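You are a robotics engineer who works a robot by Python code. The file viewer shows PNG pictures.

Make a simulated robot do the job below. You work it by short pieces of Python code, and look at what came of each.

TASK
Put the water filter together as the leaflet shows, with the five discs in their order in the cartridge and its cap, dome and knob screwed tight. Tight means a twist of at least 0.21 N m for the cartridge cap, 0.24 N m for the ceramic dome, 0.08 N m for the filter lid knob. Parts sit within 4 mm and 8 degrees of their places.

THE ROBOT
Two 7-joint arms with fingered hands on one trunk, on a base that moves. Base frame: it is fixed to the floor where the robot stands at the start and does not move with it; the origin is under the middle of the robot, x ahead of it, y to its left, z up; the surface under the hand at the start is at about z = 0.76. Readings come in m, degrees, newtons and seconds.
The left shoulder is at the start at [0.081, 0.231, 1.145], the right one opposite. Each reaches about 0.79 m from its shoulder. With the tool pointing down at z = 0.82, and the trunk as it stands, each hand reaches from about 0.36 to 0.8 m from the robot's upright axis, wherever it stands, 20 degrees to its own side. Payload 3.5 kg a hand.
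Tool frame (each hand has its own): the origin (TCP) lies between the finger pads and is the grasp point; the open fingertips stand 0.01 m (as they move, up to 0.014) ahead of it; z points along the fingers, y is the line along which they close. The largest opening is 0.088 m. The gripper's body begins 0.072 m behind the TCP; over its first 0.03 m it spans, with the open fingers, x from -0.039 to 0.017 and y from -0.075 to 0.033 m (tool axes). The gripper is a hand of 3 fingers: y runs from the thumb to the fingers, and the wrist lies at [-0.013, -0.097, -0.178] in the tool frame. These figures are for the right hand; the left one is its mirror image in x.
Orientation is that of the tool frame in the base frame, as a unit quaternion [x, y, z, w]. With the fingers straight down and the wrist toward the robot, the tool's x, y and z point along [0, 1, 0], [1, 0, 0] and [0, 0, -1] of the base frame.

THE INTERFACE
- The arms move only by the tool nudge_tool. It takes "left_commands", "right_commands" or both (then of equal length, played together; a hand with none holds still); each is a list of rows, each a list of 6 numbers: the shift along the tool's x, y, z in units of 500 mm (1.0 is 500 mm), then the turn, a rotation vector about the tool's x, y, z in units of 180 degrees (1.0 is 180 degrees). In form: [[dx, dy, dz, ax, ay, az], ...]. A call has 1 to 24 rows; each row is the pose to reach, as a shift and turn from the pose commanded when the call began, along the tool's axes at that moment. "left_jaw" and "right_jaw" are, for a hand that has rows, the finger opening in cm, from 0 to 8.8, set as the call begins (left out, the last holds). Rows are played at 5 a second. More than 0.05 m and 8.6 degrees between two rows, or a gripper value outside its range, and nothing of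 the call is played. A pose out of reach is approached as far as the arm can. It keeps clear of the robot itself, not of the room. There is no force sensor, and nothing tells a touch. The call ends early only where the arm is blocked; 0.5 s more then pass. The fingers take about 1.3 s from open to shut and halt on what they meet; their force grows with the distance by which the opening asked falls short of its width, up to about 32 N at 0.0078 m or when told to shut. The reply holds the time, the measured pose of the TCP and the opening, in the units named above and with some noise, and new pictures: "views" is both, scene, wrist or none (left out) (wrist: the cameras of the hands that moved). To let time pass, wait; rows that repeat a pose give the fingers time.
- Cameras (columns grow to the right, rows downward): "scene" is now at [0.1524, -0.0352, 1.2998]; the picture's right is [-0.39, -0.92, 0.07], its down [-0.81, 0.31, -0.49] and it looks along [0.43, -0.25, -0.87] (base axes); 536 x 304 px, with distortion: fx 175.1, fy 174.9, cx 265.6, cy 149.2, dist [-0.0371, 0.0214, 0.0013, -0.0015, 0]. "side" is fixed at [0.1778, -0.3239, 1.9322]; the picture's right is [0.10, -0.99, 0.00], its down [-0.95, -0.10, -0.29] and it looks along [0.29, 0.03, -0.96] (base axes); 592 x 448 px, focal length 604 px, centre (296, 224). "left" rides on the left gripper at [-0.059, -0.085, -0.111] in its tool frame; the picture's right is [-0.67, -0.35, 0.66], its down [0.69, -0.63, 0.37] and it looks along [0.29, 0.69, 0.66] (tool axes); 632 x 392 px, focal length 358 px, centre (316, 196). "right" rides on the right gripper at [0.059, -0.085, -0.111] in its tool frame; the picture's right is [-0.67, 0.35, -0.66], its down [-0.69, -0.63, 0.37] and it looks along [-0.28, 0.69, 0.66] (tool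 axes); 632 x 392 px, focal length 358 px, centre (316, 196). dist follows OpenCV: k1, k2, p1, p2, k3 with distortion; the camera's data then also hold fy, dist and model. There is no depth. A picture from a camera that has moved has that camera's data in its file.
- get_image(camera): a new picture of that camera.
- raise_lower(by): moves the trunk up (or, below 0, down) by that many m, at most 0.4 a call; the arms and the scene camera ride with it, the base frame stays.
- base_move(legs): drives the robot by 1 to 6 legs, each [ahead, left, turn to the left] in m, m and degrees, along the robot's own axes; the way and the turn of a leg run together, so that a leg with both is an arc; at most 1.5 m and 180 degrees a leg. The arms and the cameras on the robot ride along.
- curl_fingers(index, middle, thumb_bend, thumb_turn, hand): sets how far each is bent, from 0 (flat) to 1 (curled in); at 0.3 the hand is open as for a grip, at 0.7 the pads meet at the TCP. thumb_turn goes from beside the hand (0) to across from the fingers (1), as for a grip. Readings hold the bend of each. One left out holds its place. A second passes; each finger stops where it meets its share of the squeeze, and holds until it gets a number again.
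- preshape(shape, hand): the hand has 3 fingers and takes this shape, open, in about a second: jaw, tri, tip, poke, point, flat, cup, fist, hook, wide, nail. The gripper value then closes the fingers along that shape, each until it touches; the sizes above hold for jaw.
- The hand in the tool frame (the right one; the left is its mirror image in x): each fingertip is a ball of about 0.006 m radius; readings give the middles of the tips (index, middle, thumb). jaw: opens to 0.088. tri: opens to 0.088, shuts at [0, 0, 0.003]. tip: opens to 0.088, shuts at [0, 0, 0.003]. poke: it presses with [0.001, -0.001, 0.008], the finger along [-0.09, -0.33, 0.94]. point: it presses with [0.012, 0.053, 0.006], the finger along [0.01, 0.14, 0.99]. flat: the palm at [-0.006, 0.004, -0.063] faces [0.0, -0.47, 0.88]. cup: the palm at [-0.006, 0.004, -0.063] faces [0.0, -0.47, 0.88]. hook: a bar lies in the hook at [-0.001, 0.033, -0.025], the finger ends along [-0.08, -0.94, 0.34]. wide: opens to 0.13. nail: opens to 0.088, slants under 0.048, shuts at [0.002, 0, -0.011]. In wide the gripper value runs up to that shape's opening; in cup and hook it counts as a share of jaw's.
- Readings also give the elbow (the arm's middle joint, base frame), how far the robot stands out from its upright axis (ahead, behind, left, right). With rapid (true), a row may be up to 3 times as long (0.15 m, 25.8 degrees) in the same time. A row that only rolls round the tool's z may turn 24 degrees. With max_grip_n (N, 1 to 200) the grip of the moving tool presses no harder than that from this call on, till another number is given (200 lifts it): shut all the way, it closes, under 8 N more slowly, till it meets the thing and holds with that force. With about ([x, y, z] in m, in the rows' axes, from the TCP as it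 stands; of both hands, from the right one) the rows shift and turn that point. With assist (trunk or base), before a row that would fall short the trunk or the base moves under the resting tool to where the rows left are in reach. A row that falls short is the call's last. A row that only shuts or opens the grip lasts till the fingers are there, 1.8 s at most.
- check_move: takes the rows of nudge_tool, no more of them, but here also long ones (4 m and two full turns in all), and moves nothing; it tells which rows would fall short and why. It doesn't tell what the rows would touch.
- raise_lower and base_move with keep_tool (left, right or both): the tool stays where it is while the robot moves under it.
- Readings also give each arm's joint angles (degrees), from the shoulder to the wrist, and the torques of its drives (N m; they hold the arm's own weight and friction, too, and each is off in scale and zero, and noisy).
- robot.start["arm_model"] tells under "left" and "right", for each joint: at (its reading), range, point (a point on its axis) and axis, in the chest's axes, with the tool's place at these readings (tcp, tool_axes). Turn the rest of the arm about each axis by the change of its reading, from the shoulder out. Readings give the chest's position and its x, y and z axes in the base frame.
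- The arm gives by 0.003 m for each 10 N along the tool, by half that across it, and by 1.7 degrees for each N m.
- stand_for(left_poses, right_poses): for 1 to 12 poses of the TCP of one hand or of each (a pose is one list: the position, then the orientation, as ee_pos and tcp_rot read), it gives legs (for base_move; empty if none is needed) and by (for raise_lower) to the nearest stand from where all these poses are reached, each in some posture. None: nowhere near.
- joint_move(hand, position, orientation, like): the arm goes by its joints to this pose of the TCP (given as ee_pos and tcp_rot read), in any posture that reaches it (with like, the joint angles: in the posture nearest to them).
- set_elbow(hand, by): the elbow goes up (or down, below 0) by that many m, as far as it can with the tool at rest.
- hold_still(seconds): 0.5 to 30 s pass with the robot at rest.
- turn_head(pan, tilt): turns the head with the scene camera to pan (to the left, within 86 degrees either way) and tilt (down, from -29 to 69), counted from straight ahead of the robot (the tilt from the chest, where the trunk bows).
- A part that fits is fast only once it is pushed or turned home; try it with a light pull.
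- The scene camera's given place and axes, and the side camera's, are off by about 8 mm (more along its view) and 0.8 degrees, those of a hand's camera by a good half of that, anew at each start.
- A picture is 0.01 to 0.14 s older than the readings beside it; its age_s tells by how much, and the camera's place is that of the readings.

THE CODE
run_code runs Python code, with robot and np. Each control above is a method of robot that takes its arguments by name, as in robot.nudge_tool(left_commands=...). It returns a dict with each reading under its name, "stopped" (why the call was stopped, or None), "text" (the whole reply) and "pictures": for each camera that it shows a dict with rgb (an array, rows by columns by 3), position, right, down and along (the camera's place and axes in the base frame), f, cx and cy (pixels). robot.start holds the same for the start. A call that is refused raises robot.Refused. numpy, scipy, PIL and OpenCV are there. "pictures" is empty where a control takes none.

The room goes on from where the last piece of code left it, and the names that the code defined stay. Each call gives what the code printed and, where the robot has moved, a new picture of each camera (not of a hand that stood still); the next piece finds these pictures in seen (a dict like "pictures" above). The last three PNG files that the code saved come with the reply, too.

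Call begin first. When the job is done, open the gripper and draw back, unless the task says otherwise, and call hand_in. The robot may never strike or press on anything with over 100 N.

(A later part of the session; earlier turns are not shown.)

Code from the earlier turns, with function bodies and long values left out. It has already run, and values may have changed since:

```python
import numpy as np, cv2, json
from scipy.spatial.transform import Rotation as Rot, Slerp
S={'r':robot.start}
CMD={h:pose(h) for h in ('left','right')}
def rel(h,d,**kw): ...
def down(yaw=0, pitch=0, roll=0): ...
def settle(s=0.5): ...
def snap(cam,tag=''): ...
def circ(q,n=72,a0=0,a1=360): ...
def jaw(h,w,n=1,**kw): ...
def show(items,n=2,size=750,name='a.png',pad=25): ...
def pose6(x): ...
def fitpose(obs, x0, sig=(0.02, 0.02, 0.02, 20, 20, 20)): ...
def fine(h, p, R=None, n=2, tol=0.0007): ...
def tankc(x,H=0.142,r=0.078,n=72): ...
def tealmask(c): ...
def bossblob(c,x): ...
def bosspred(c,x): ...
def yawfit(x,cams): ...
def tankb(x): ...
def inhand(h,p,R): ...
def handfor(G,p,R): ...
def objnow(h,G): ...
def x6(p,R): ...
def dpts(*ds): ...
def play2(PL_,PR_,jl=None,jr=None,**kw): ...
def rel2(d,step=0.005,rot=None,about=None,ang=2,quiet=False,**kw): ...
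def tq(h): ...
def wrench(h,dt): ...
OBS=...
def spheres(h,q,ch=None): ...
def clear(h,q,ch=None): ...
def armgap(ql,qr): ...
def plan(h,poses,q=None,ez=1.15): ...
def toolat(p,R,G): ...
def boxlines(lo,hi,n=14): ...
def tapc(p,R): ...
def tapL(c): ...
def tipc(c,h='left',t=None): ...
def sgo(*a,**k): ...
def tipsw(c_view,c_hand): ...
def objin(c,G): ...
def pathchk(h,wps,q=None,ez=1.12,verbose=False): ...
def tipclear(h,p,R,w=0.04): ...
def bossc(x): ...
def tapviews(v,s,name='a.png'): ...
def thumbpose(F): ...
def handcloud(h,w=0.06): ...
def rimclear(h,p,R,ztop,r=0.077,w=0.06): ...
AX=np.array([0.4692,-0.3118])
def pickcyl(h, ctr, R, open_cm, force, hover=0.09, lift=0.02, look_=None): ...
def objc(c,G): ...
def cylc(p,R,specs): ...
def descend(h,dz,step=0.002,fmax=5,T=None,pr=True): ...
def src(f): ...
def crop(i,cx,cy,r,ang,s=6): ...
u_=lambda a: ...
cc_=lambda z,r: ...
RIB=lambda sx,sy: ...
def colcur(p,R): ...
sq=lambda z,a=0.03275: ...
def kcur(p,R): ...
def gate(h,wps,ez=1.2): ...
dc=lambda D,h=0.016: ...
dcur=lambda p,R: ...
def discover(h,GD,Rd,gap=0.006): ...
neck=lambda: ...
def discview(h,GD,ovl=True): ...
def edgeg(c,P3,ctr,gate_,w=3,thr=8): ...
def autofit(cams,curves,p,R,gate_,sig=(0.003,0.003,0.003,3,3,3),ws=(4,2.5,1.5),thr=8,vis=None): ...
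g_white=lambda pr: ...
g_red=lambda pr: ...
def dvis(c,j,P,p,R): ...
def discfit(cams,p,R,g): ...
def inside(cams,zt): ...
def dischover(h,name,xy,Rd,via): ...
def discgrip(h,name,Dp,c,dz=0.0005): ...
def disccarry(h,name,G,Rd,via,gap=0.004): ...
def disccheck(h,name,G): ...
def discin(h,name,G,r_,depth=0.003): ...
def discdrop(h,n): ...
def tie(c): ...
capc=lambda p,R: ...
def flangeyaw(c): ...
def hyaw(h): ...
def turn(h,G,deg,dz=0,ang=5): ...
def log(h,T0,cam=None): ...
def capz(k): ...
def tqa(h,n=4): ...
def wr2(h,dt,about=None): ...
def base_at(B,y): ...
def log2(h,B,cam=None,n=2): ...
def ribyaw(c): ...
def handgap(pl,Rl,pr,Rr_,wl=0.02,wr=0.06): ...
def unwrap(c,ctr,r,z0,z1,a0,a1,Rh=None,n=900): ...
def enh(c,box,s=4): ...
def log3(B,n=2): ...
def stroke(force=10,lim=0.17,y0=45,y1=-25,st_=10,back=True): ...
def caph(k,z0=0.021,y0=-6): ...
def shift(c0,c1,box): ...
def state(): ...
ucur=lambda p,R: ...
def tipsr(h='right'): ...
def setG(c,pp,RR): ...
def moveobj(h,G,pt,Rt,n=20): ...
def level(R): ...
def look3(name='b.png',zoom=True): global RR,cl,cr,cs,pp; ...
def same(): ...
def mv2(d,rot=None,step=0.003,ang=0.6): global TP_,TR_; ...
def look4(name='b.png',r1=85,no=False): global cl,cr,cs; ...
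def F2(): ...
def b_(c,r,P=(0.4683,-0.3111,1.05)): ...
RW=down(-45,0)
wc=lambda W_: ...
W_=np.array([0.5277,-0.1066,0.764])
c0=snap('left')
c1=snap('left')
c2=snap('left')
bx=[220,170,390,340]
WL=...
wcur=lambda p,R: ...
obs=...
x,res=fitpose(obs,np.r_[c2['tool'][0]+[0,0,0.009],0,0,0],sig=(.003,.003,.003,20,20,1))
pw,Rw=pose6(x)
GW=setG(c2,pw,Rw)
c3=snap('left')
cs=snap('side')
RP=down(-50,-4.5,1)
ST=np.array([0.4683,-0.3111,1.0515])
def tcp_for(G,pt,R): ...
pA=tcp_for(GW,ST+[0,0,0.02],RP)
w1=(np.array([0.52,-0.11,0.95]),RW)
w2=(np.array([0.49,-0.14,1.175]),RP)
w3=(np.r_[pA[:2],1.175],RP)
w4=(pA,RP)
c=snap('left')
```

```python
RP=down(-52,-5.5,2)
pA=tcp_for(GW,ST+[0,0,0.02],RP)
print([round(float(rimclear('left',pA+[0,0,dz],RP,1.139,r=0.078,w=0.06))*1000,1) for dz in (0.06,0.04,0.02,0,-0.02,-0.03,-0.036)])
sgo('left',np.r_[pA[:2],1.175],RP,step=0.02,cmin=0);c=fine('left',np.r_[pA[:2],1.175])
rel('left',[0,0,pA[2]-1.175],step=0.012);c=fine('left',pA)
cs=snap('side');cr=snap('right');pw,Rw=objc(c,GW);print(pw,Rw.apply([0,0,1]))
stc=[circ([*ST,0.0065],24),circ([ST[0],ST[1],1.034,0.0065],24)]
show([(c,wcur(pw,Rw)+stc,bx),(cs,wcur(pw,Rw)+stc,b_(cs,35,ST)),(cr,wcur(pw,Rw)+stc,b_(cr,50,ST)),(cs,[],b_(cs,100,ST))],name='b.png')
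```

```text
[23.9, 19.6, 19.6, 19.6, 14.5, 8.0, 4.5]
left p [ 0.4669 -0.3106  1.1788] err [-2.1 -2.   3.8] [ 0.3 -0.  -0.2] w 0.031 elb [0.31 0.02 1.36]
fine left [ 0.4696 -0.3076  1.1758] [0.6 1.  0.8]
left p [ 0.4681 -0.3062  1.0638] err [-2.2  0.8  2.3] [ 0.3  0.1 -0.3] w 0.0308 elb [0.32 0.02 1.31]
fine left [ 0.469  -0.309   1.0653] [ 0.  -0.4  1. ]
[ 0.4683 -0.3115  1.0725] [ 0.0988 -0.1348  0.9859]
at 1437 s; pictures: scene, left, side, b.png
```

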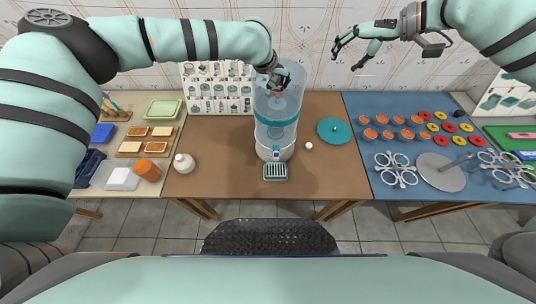

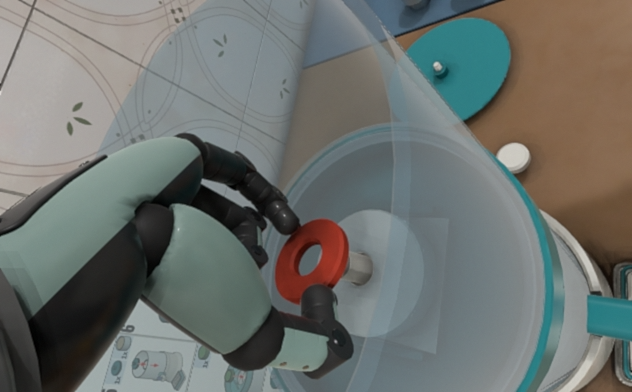

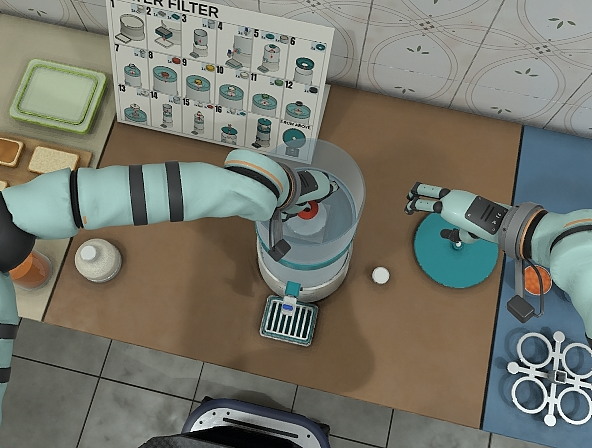

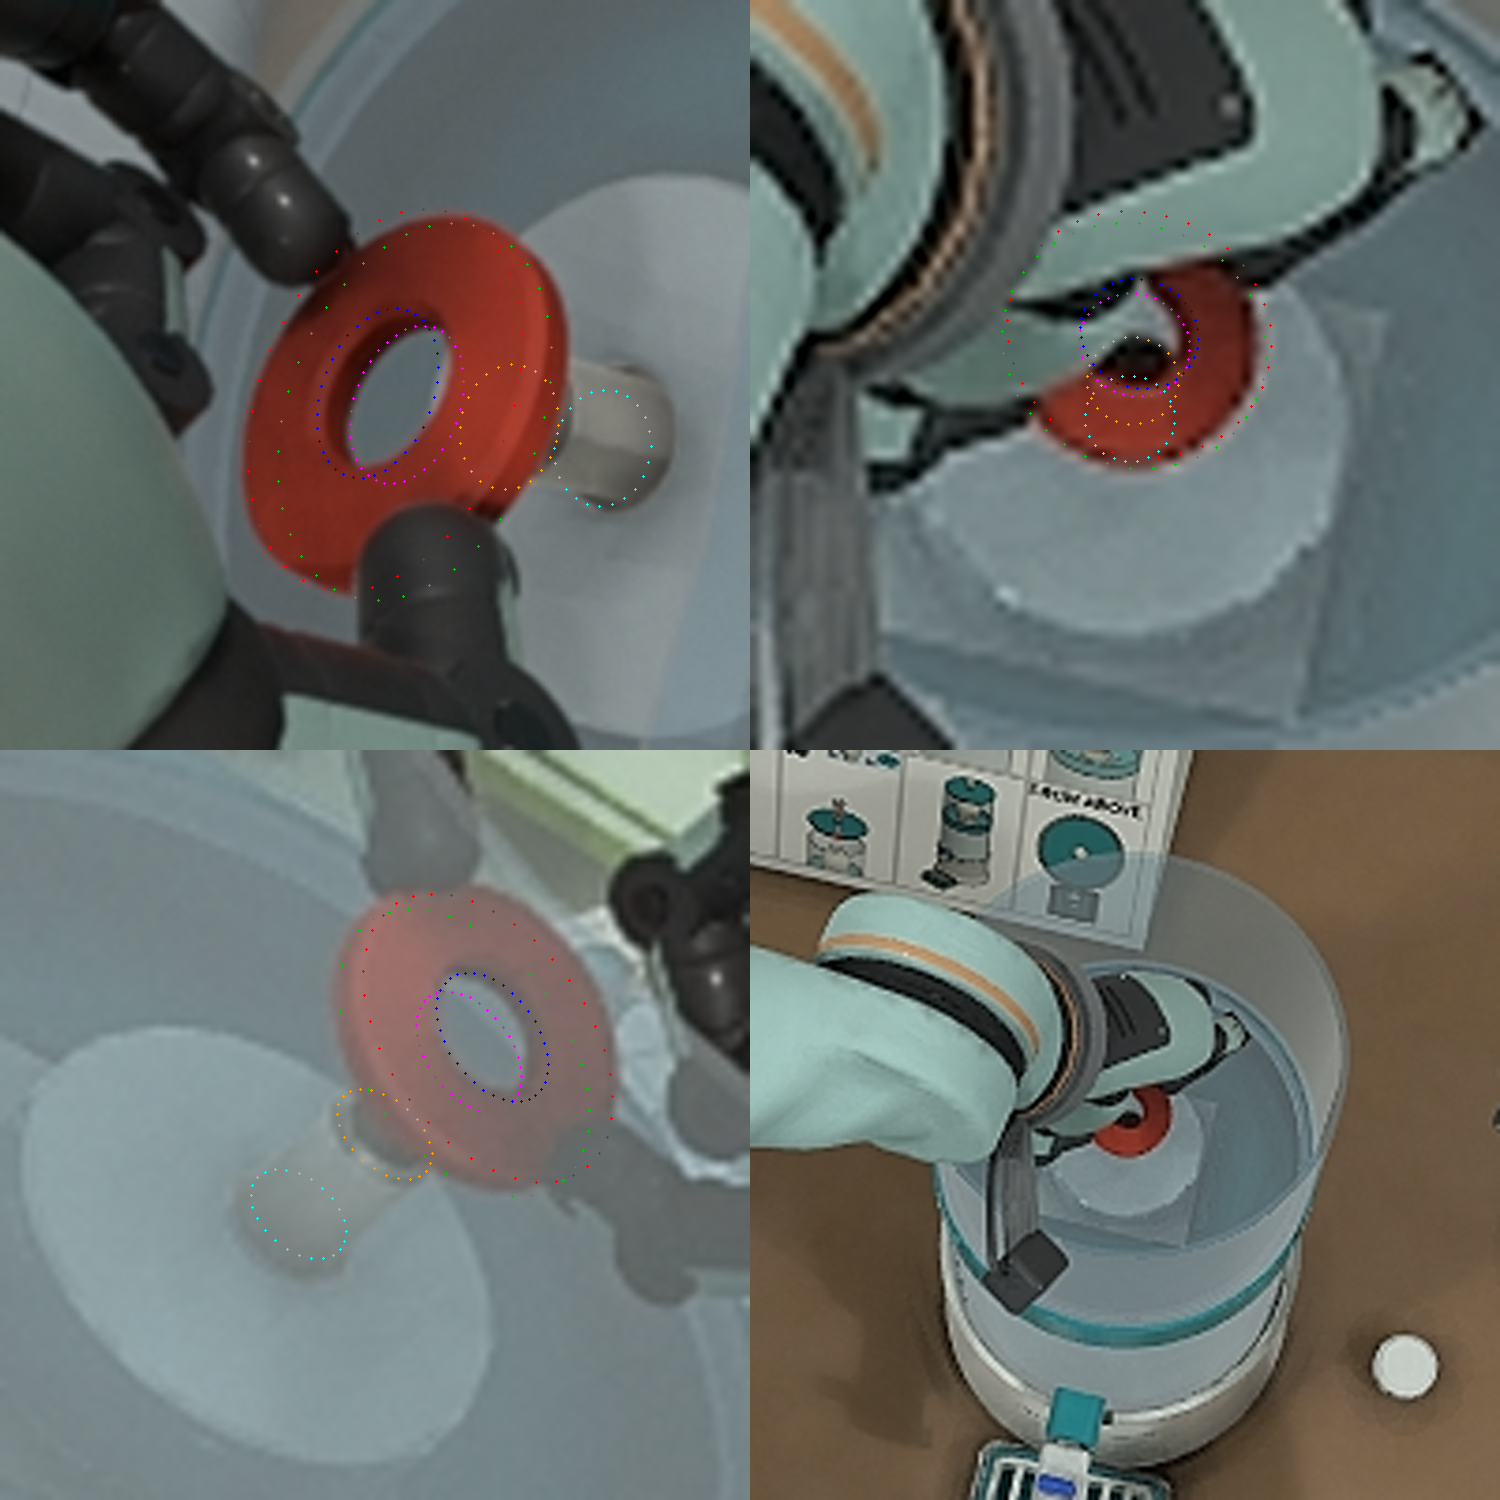

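```python
rel('left',[0.0003,-0.0005,-0.0135],step=0.003);settle()
def lookw():
    global c,cs,cr,pw,Rw
    c=snap('left');cs=snap('side');cr=snap('right');pw,Rw=objc(c,GW);print(pw,c['tips'],S['r']['left_grip_width'])
    show([(c,[],[260,210,370,320]),(cs,[],b_(cs,22,ST)),(cr,[],b_(cr,35,ST)),(c,wcur(pw,Rw)+stc,[260,210,370,320])],name='b.png')
lookw()
```

```text
left p [ 0.4689 -0.3089  1.0514] err [-2.6  0.8  3.5] [ 0.3 -0.  -0.3] w 0.0095 elb [0.32 0.02 1.3 ]
[ 0.4686 -0.3111  1.0586] [[-0.003, 0.0067, -0.0098], [0.0065, -0.0025, -0.0408], [-0.0016, -0.0112, -0.0121]] 0.0046
at 1439 s; pictures: scene, left, side, b.png
```

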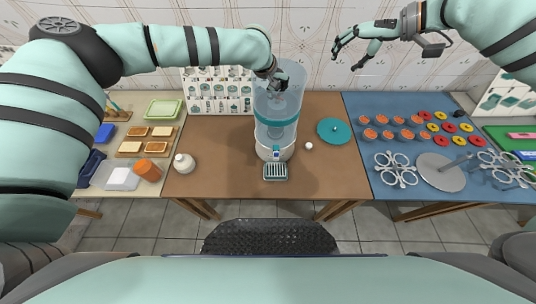

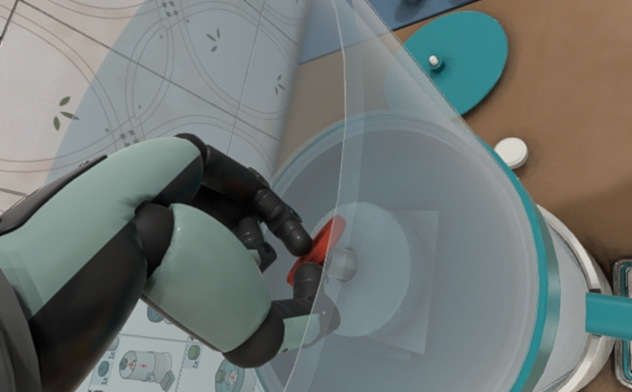

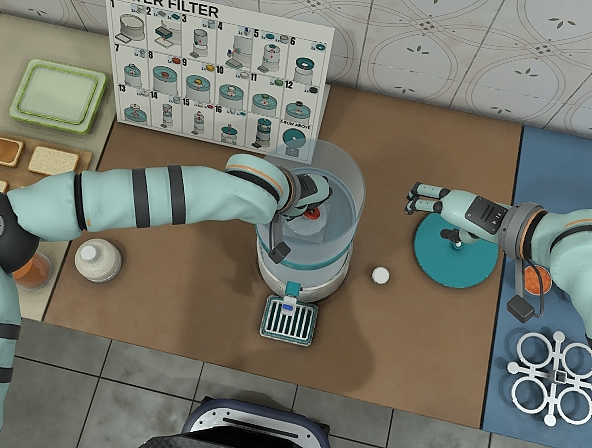

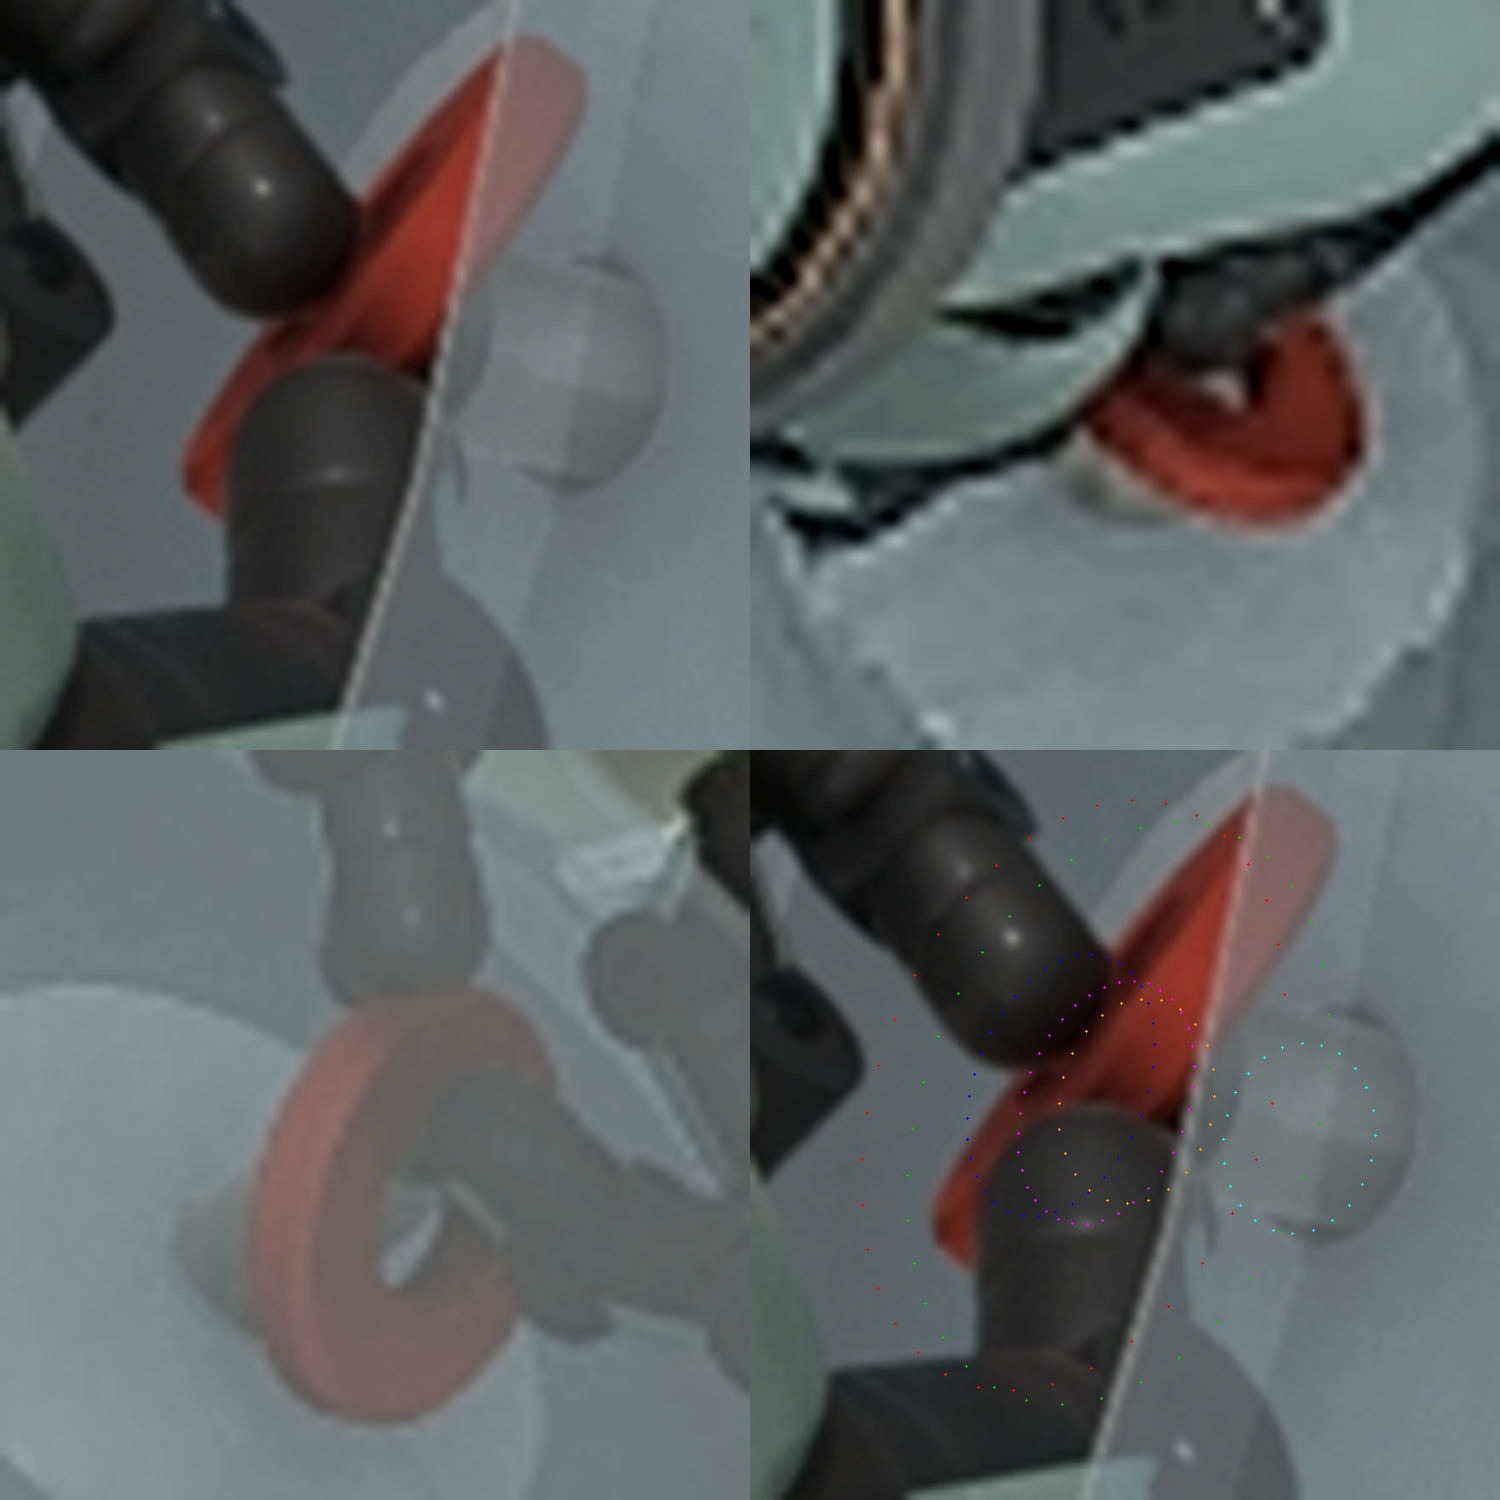

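```python
obs=[(WL['top'],[(500,50),(360,205),(250,335),(185,470),(305,1250),(350,1080),(440,995),(540,1050),(515,1330),(400,1422),(1300,315),(1365,420),(1280,470),(1150,420)]),
(WL['bot'],[(585,90),(520,215),(245,1250),(290,1070),(280,1370),(1260,532),(1150,490),(1090,425)]),(WL['hole'],[(382,1260),(400,1295),(1275,400)])]
best=None
for tilt in (30,50):
    R0_=Rot.from_rotvec(np.cross([0,0,1],u_(-52))*np.radians(tilt))
    x,res=fitpose(obs,x6(ST+u_(-52)*0.006+[0,0,0.003],R0_),sig=(.01,.01,.01,30,30,30));print(x,res)
pw,Rw=pose6(x);n=Rw.apply([0,0,1]);print('tilt',np.degrees(np.arccos(n[2])),'az',np.degrees(np.arctan2(n[1],n[0])))
GW2=setG(c,pw,Rw);print(GW2[0],GW2[1].apply([0,0,1]))
pts=np.vstack([pw+Rw.apply(circ([0,0,-0.004,r_],180)) for r_ in np.linspace(0.008,0.0186,12)])
rad=np.hypot(*(pts[:,:2]-ST[:2]).T);print('gap to stem',np.hypot(np.maximum(0,rad-0.0065),np.maximum(0,pts[:,2]-ST[2])).min(),'lowest',pts[:,2].min())
show([(c,wcur(pw,Rw)+stc,[260,210,370,320]),(cs,wcur(pw,Rw)+stc,b_(cs,22,ST)),(cr,wcur(pw,Rw)+stc,b_(cr,35,ST))],name='b.png')
for roll in (-10,0,10,20):
    R=down(-52,-1,roll);X=u_(38);Y=u_(-52);print('roll',roll)
    for dy in (-0.01,0,0.01,0.02,0.027):
        print(dy,[round(float(rimclear('left',np.r_[AX,1.030]+X*dx+Y*dy,R,1.139,r=0.078,w=0.066))*1000,1) for dx in (-0.04,-0.03,-0.02,0,0.02,0.03,0.04)])
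```

```text
[ 0.4727 -0.3164  1.0509 34.84   30.1307  7.7841] [-0.3  0.4 -1.3  0.6  1.3  0.8  0.3  0.1 -0.   0.4  0.8  0.2  2.1  1.2 -2.5 -0.8 -0.3 -0.7  0.4  0.2  0.1  0.8  0.7  0.5 -0.1]
[ 0.4724 -0.3169  1.0517 40.3687 26.7266 12.6851] [-0.9  0.4 -0.1  0.5  1.7  0.6  0.1  1.1  0.   0.   0.6  0.1  2.2  0.7 -1.7 -2.   0.1 -0.8  0.6  0.3 -0.1  0.3  0.8  0.4  0.2]
tilt 47.11774500188559 az -49.43510954248497
[-0.0026  0.0084 -0.0012] [ 0.0637  0.6606 -0.748 ]
gap to stem 0.0002318849302927266 lowest 1.0353206407725346
roll -10
-0.01 [-1.1, -0.6, -0.8, -1.7, -0.0, 0.6, -4.8]
0 [-1.2, -0.3, -1.7, -0.9, -1.6, -2.7, -7.8]
0.01 [-6.2, -0.5, 2.4, -1.9, -3.8, -8.1, -8.8]
0.02 [-3.7, -8.7, -5.2, -3.9, -5.8, -6.4, -8.6]
0.027 [-8.3, -8.0, -7.6, -7.8, -8.9, -6.9, -7.9]
roll 0
-0.01 [-1.6, -1.8, -0.3, -1.6, -0.6, -1.4, -1.2]
0 [-2.9, -1.9, -0.8, -1.9, -1.8, -1.6, -5.8]
0.01 [-7.9, -3.9, 1.3, 4.8, -1.5, -6.3, -6.0]
0.02 [-4.6, -5.7, -7.6, -2.4, -8.6, -7.4, -6.8]
0.027 [-7.5, -8.9, -7.7, -8.7, -8.0, -8.3, -7.7]
roll 10
-0.01 [-7.0, -0.4, -1.4, 0.2, -1.5, -1.5, -0.3]
0 [-7.2, -1.4, -1.5, -0.5, -1.6, -1.3, -2.1]
0.01 [-5.4, -7.4, -1.6, -0.3, -3.3, -4.0, -8.6]
0.02 [-7.0, -3.5, -7.8, -2.8, -6.7, -9.1, -14.5]
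0.027 [-4.6, -8.4, -8.3, -8.4, -8.0, -14.6, -17.5]
roll 20
-0.01 [-15.1, -8.4, -1.9, -1.7, -1.9, -3.4, -3.6]
0 [-12.5, -3.7, -1.6, -1.2, -1.9, -5.6, -8.7]
0.01 [-9.2, -7.2, -4.6, -3.3, -8.8, -3.5, -6.5]
0.02 [-8.2, -6.5, -5.1, -4.3, -4.4, -8.7, -5.1]
0.027 [-6.7, -8.5, -8.7, -7.7, -7.6, -7.8, -9.7]
at 1439 s; pictures: b.png
```

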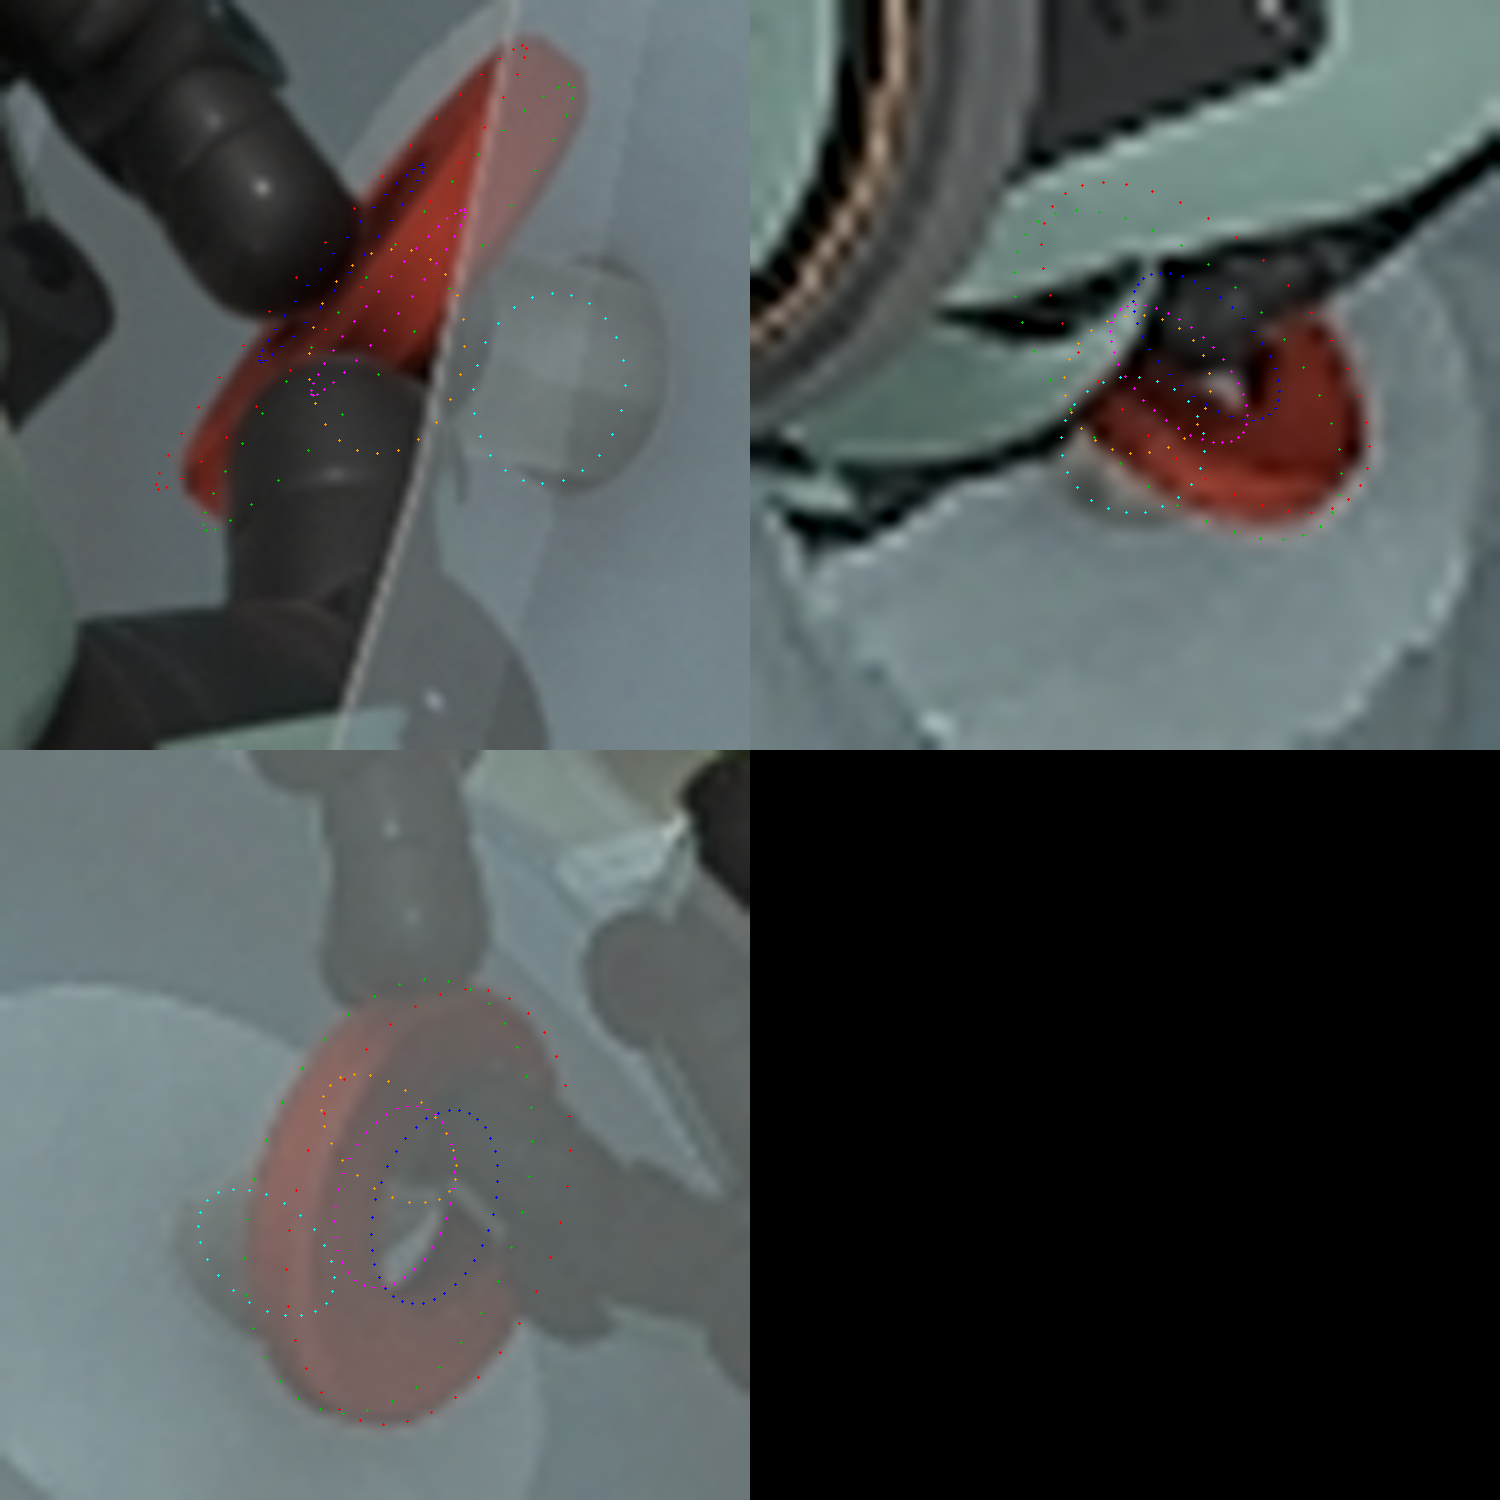

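```python
Yd=u_(-50)
def lookw():
    global c,cs,cr,pw,Rw
    settle();c=snap('left');cs=snap('side');cr=snap('right');pw,Rw=objc(c,GW2);print(c['tool'][0],c['tips'],S['r']['left_grip_width'])
    show([(c,[],[260,205,370,315]),(cs,[],b_(cs,22,ST)),(cr,[],b_(cr,35,ST)),(cr,wcur(pw,Rw)+stc,b_(cr,35,ST))],name='b.png')
rel('left',-Yd*0.002+[0,0,0.003],step=0.001)
lookw()
```

```text
left p [ 0.4691 -0.3071  1.0536] err [-1.1  1.1  2.7] [ 0.3 -0.  -0.3] w 0.0034 elb [0.32 0.03 1.3 ]
[ 0.4687 -0.3075  1.0535] [[-0.0031, 0.0063, -0.0091], [0.0073, -0.0028, -0.0466], [-0.0016, -0.0112, -0.0121]] 0.0034
at 1441 s; pictures: scene, side, b.png
```

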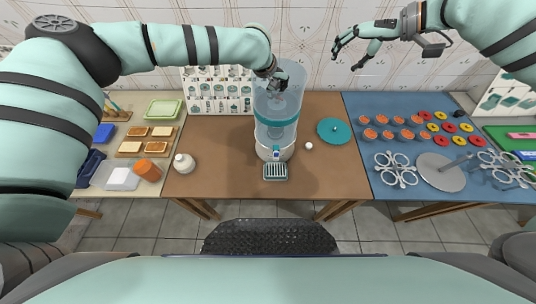

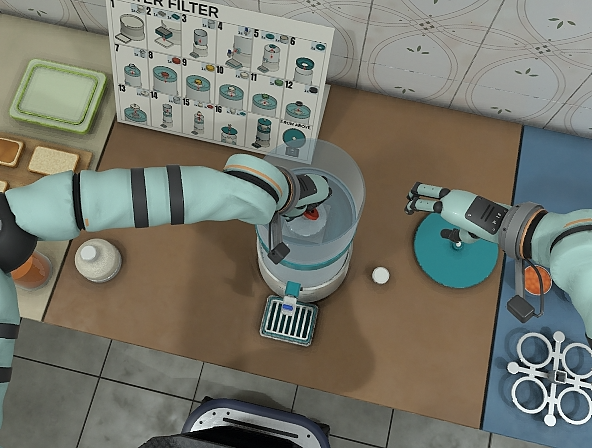

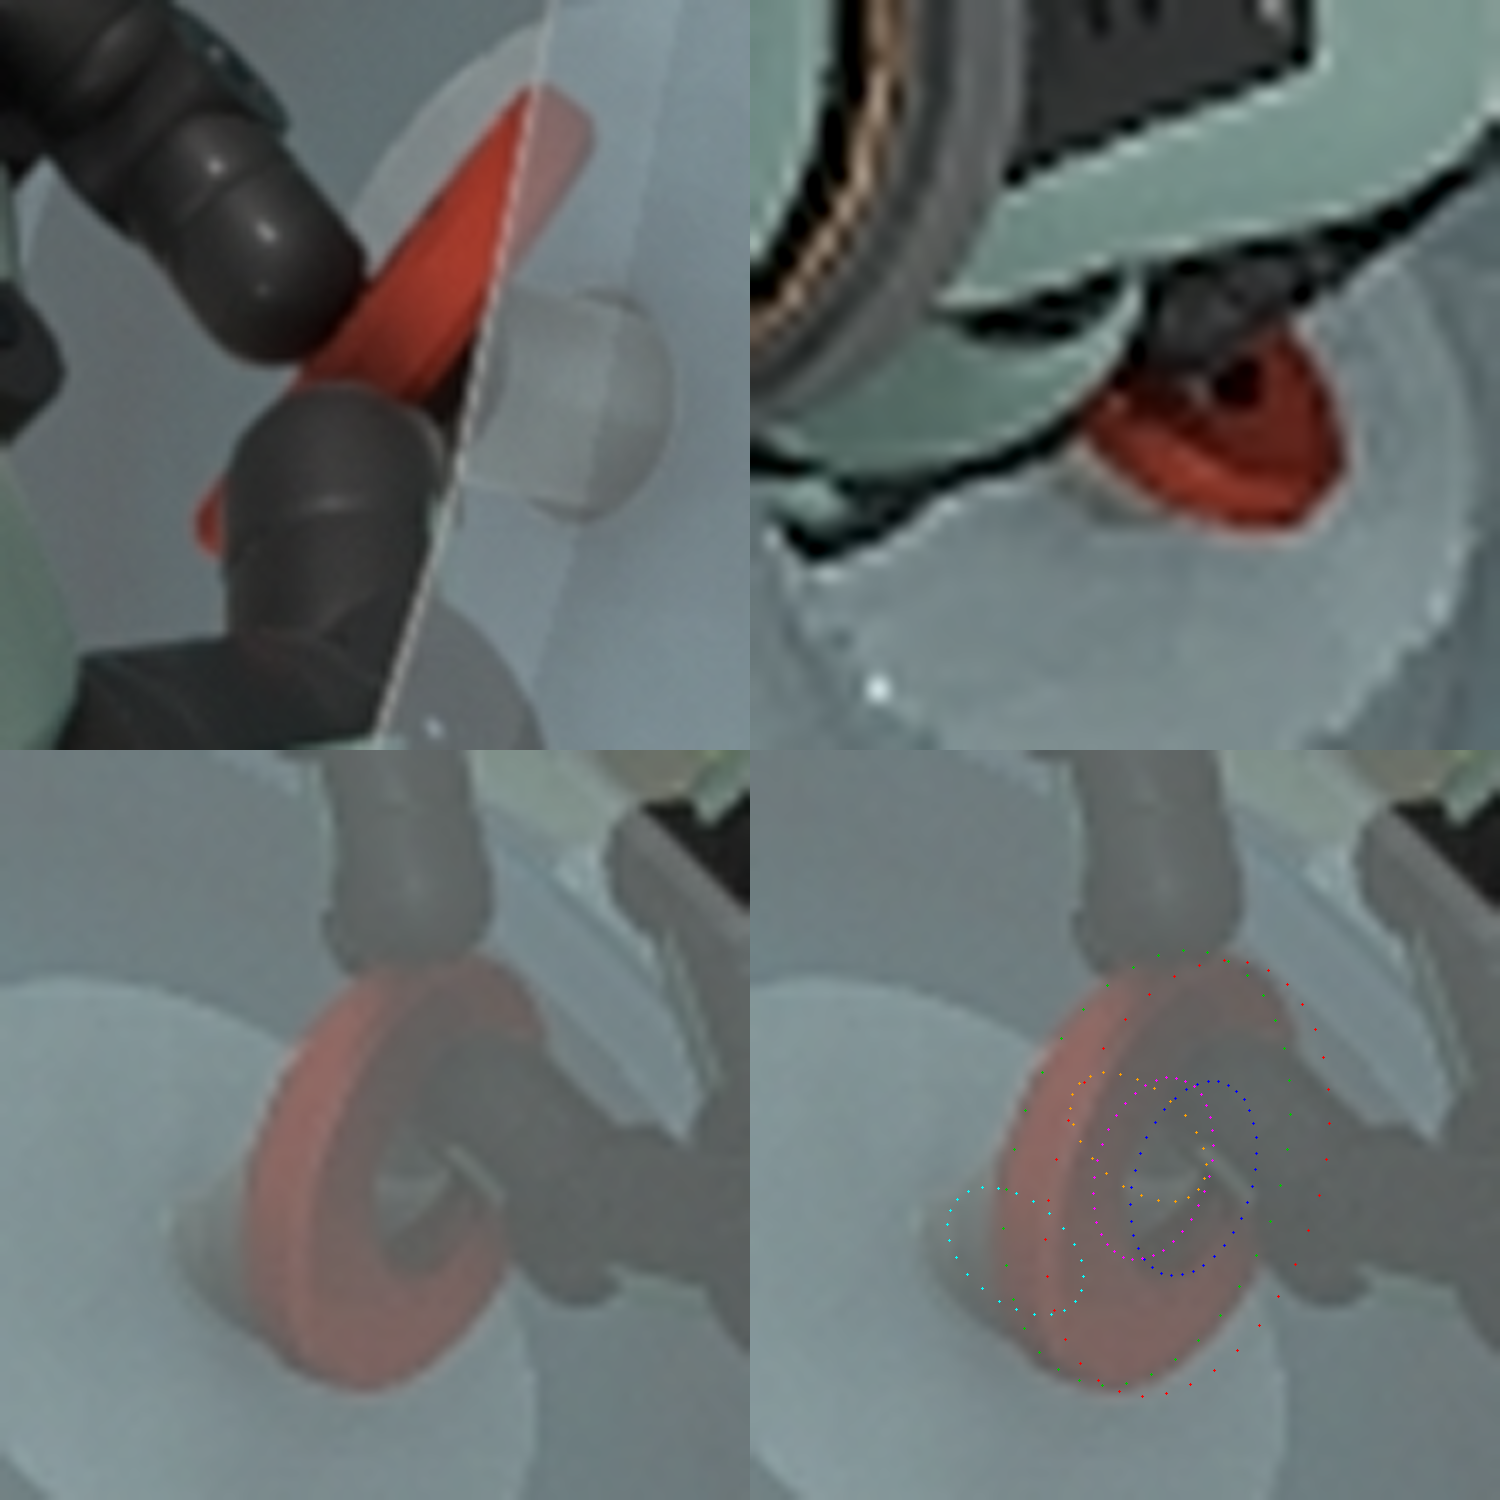

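```python
rel('left',-Yd*0.004+[0,0,-0.002],step=0.0007)
lookw()
```

```text
left p [ 0.4672 -0.306   1.053 ] err [-0.4 -0.9  4.1] [ 0.3 -0.  -0.3] w 0.0034 elb [0.32 0.03 1.3 ]
[ 0.4673 -0.3057  1.053 ] [[-0.0035, 0.0057, -0.0104], [0.0071, -0.0022, -0.0482], [-0.0017, -0.0118, -0.0112]] 0.0034
at 1443 s; pictures: scene, side, b.png
```

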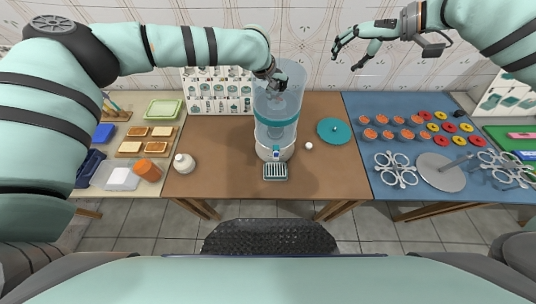

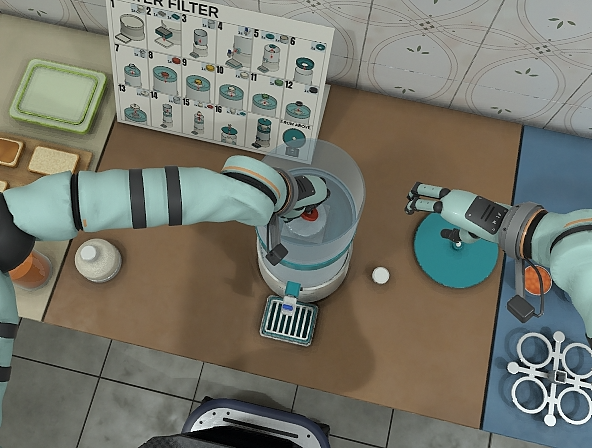

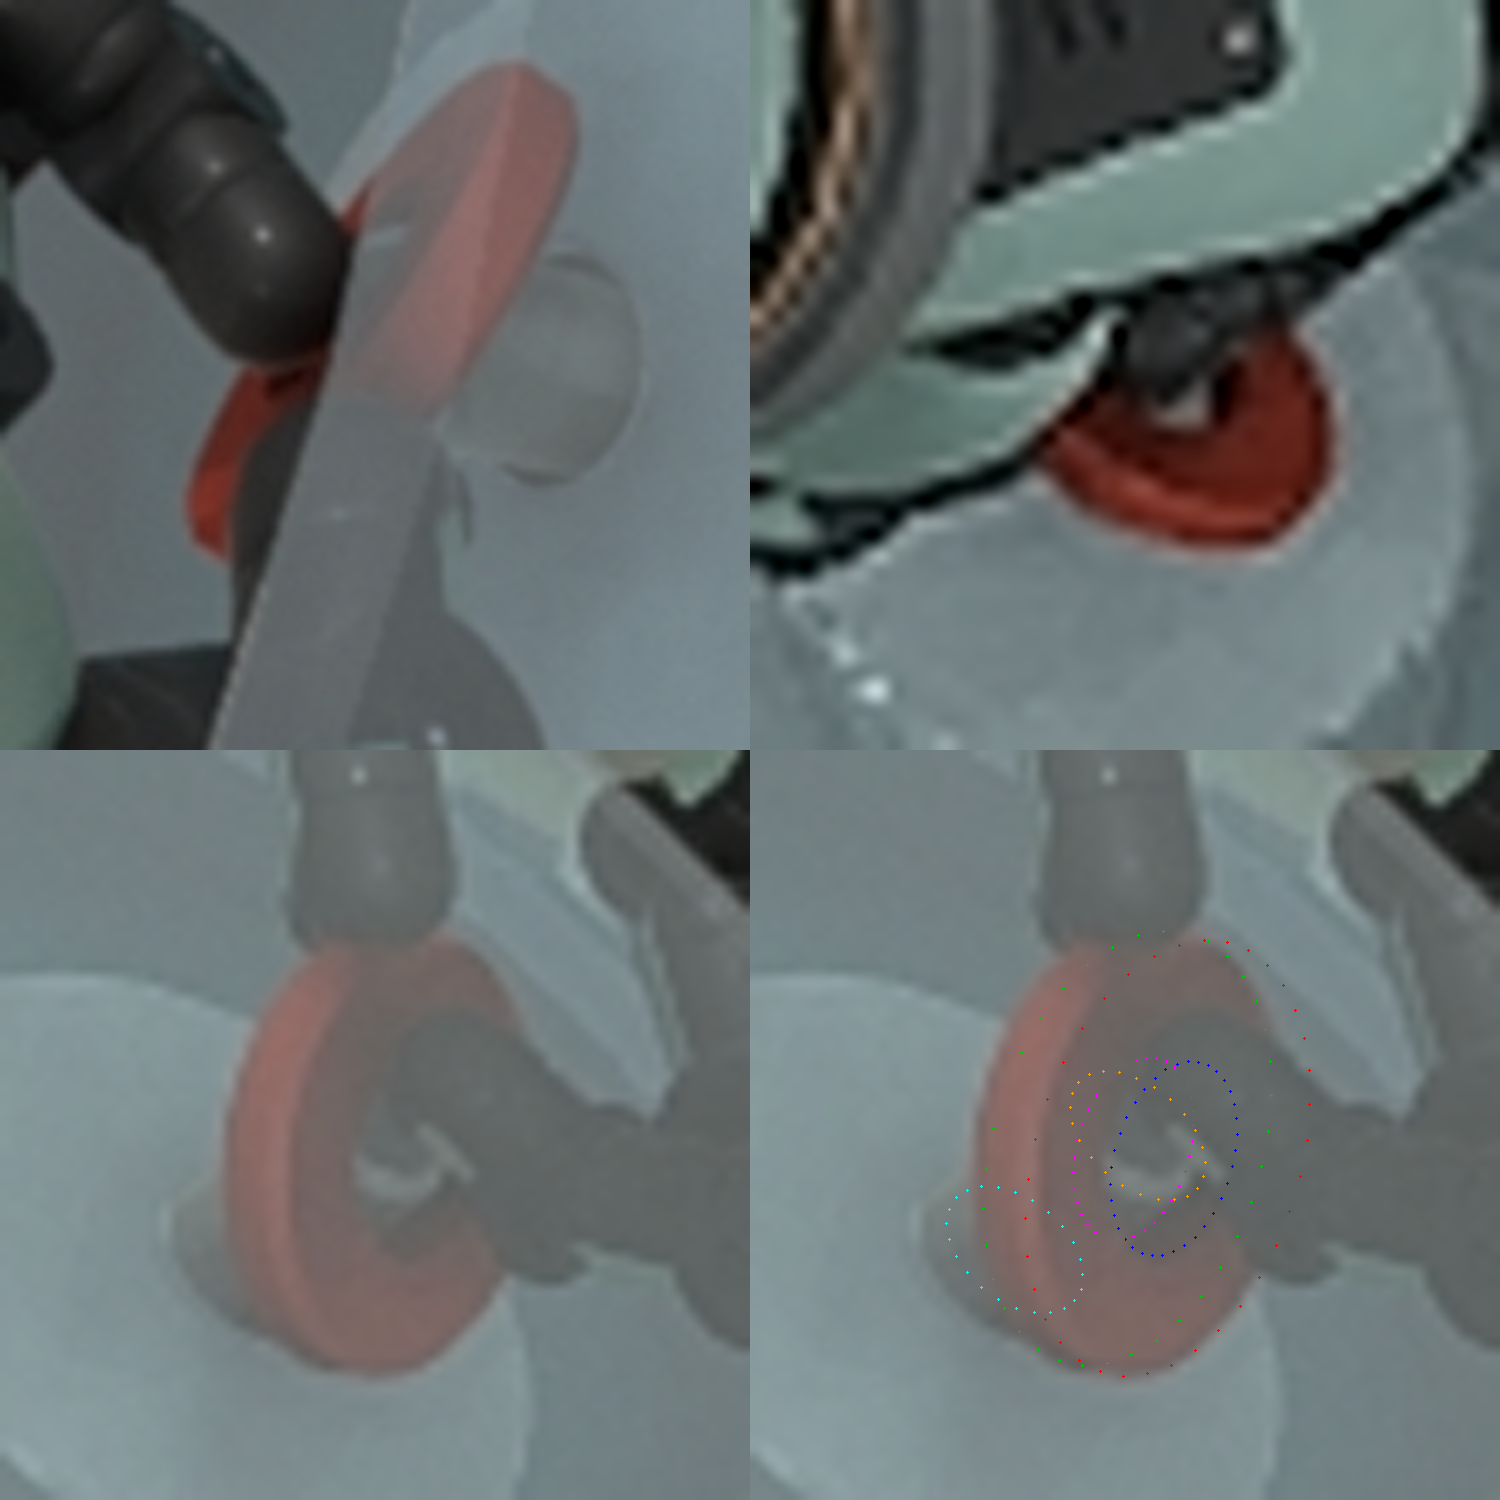

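```python
obs=[(WL['top'],[(515,62),(430,120),(370,180),(240,375),(190,500),(500,150),(470,260),(425,350),(1290,330),(1332,430),(1290,505),(1200,515),(1100,465),(290,1200),(315,1040),(450,935),(515,1020),(500,1280),(380,1378),(305,1300)]),
(WL['bot'],[(578,130),(545,240),(490,330),(440,405),(1220,550),(1100,515),(1045,465),(225,1160),(260,1015),(250,1290)]),(WL['hole'],[(355,1180),(385,1250),(1235,400)])]
x,res=fitpose(obs,x6(pw,Rw),sig=(.01,.01,.01,30,30,30));print(x,res)
def wrep(x):
    global pw,Rw
    pw,Rw=pose6(x);n=Rw.apply([0,0,1]);az=np.degrees(np.arctan2(n[1],n[0]));print('tilt',np.degrees(np.arccos(n[2])),'az',az)
    hb=pw+Rw.apply(circ([0,0,-0.004,0.008],360));d=(hb-ST)@np.array([u_(az),u_(az+90),[0,0,1]]).T
    print('low corner',d[d[:,2].argmin()]*1000,'upper corner',d[d[:,2].argmax()]*1000,'lowest',(pw+Rw.apply(WL['bot']))[:,2].min())
    print('index tip',(c['tool'][0]+c['tool'][1].apply(c['tips'][0])-ST)@np.array([u_(az),u_(az+90),[0,0,1]]).T*1000)
wrep(x);GW2=setG(c,pw,Rw)
show([(c,wcur(pw,Rw)+stc,[260,205,370,315]),(cs,wcur(pw,Rw)+stc,b_(cs,22,ST)),(cr,wcur(pw,Rw)+stc,b_(cr,35,ST))],name='b.png')
```

```text
[ 0.4698 -0.3138  1.053  31.9373 23.175  13.2192] [-0.8  0.4 -0.3 -0.4 -0.2  1.4 -1.5 -2.7  0.7  0.9  1.1  0.5  0.4  1.5  1.4 -0.3  0.5  1.  -0.2  0.6 -0.6 -0.5  0.6  0.8  0.5  0.1  0.4 -0.5 -0.5 -0.2  0.
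 -0.3  0.8]
tilt 38.725743144322124 az -44.51515754539643
low corner [ 6.6415 -0.8723 -6.6361] upper corner [-5.8409 -0.8775  3.3734] lowest 1.0382326515562275
index tip [ 1.6346 -1.607  11.1968]
at 1443 s; pictures: b.png
```

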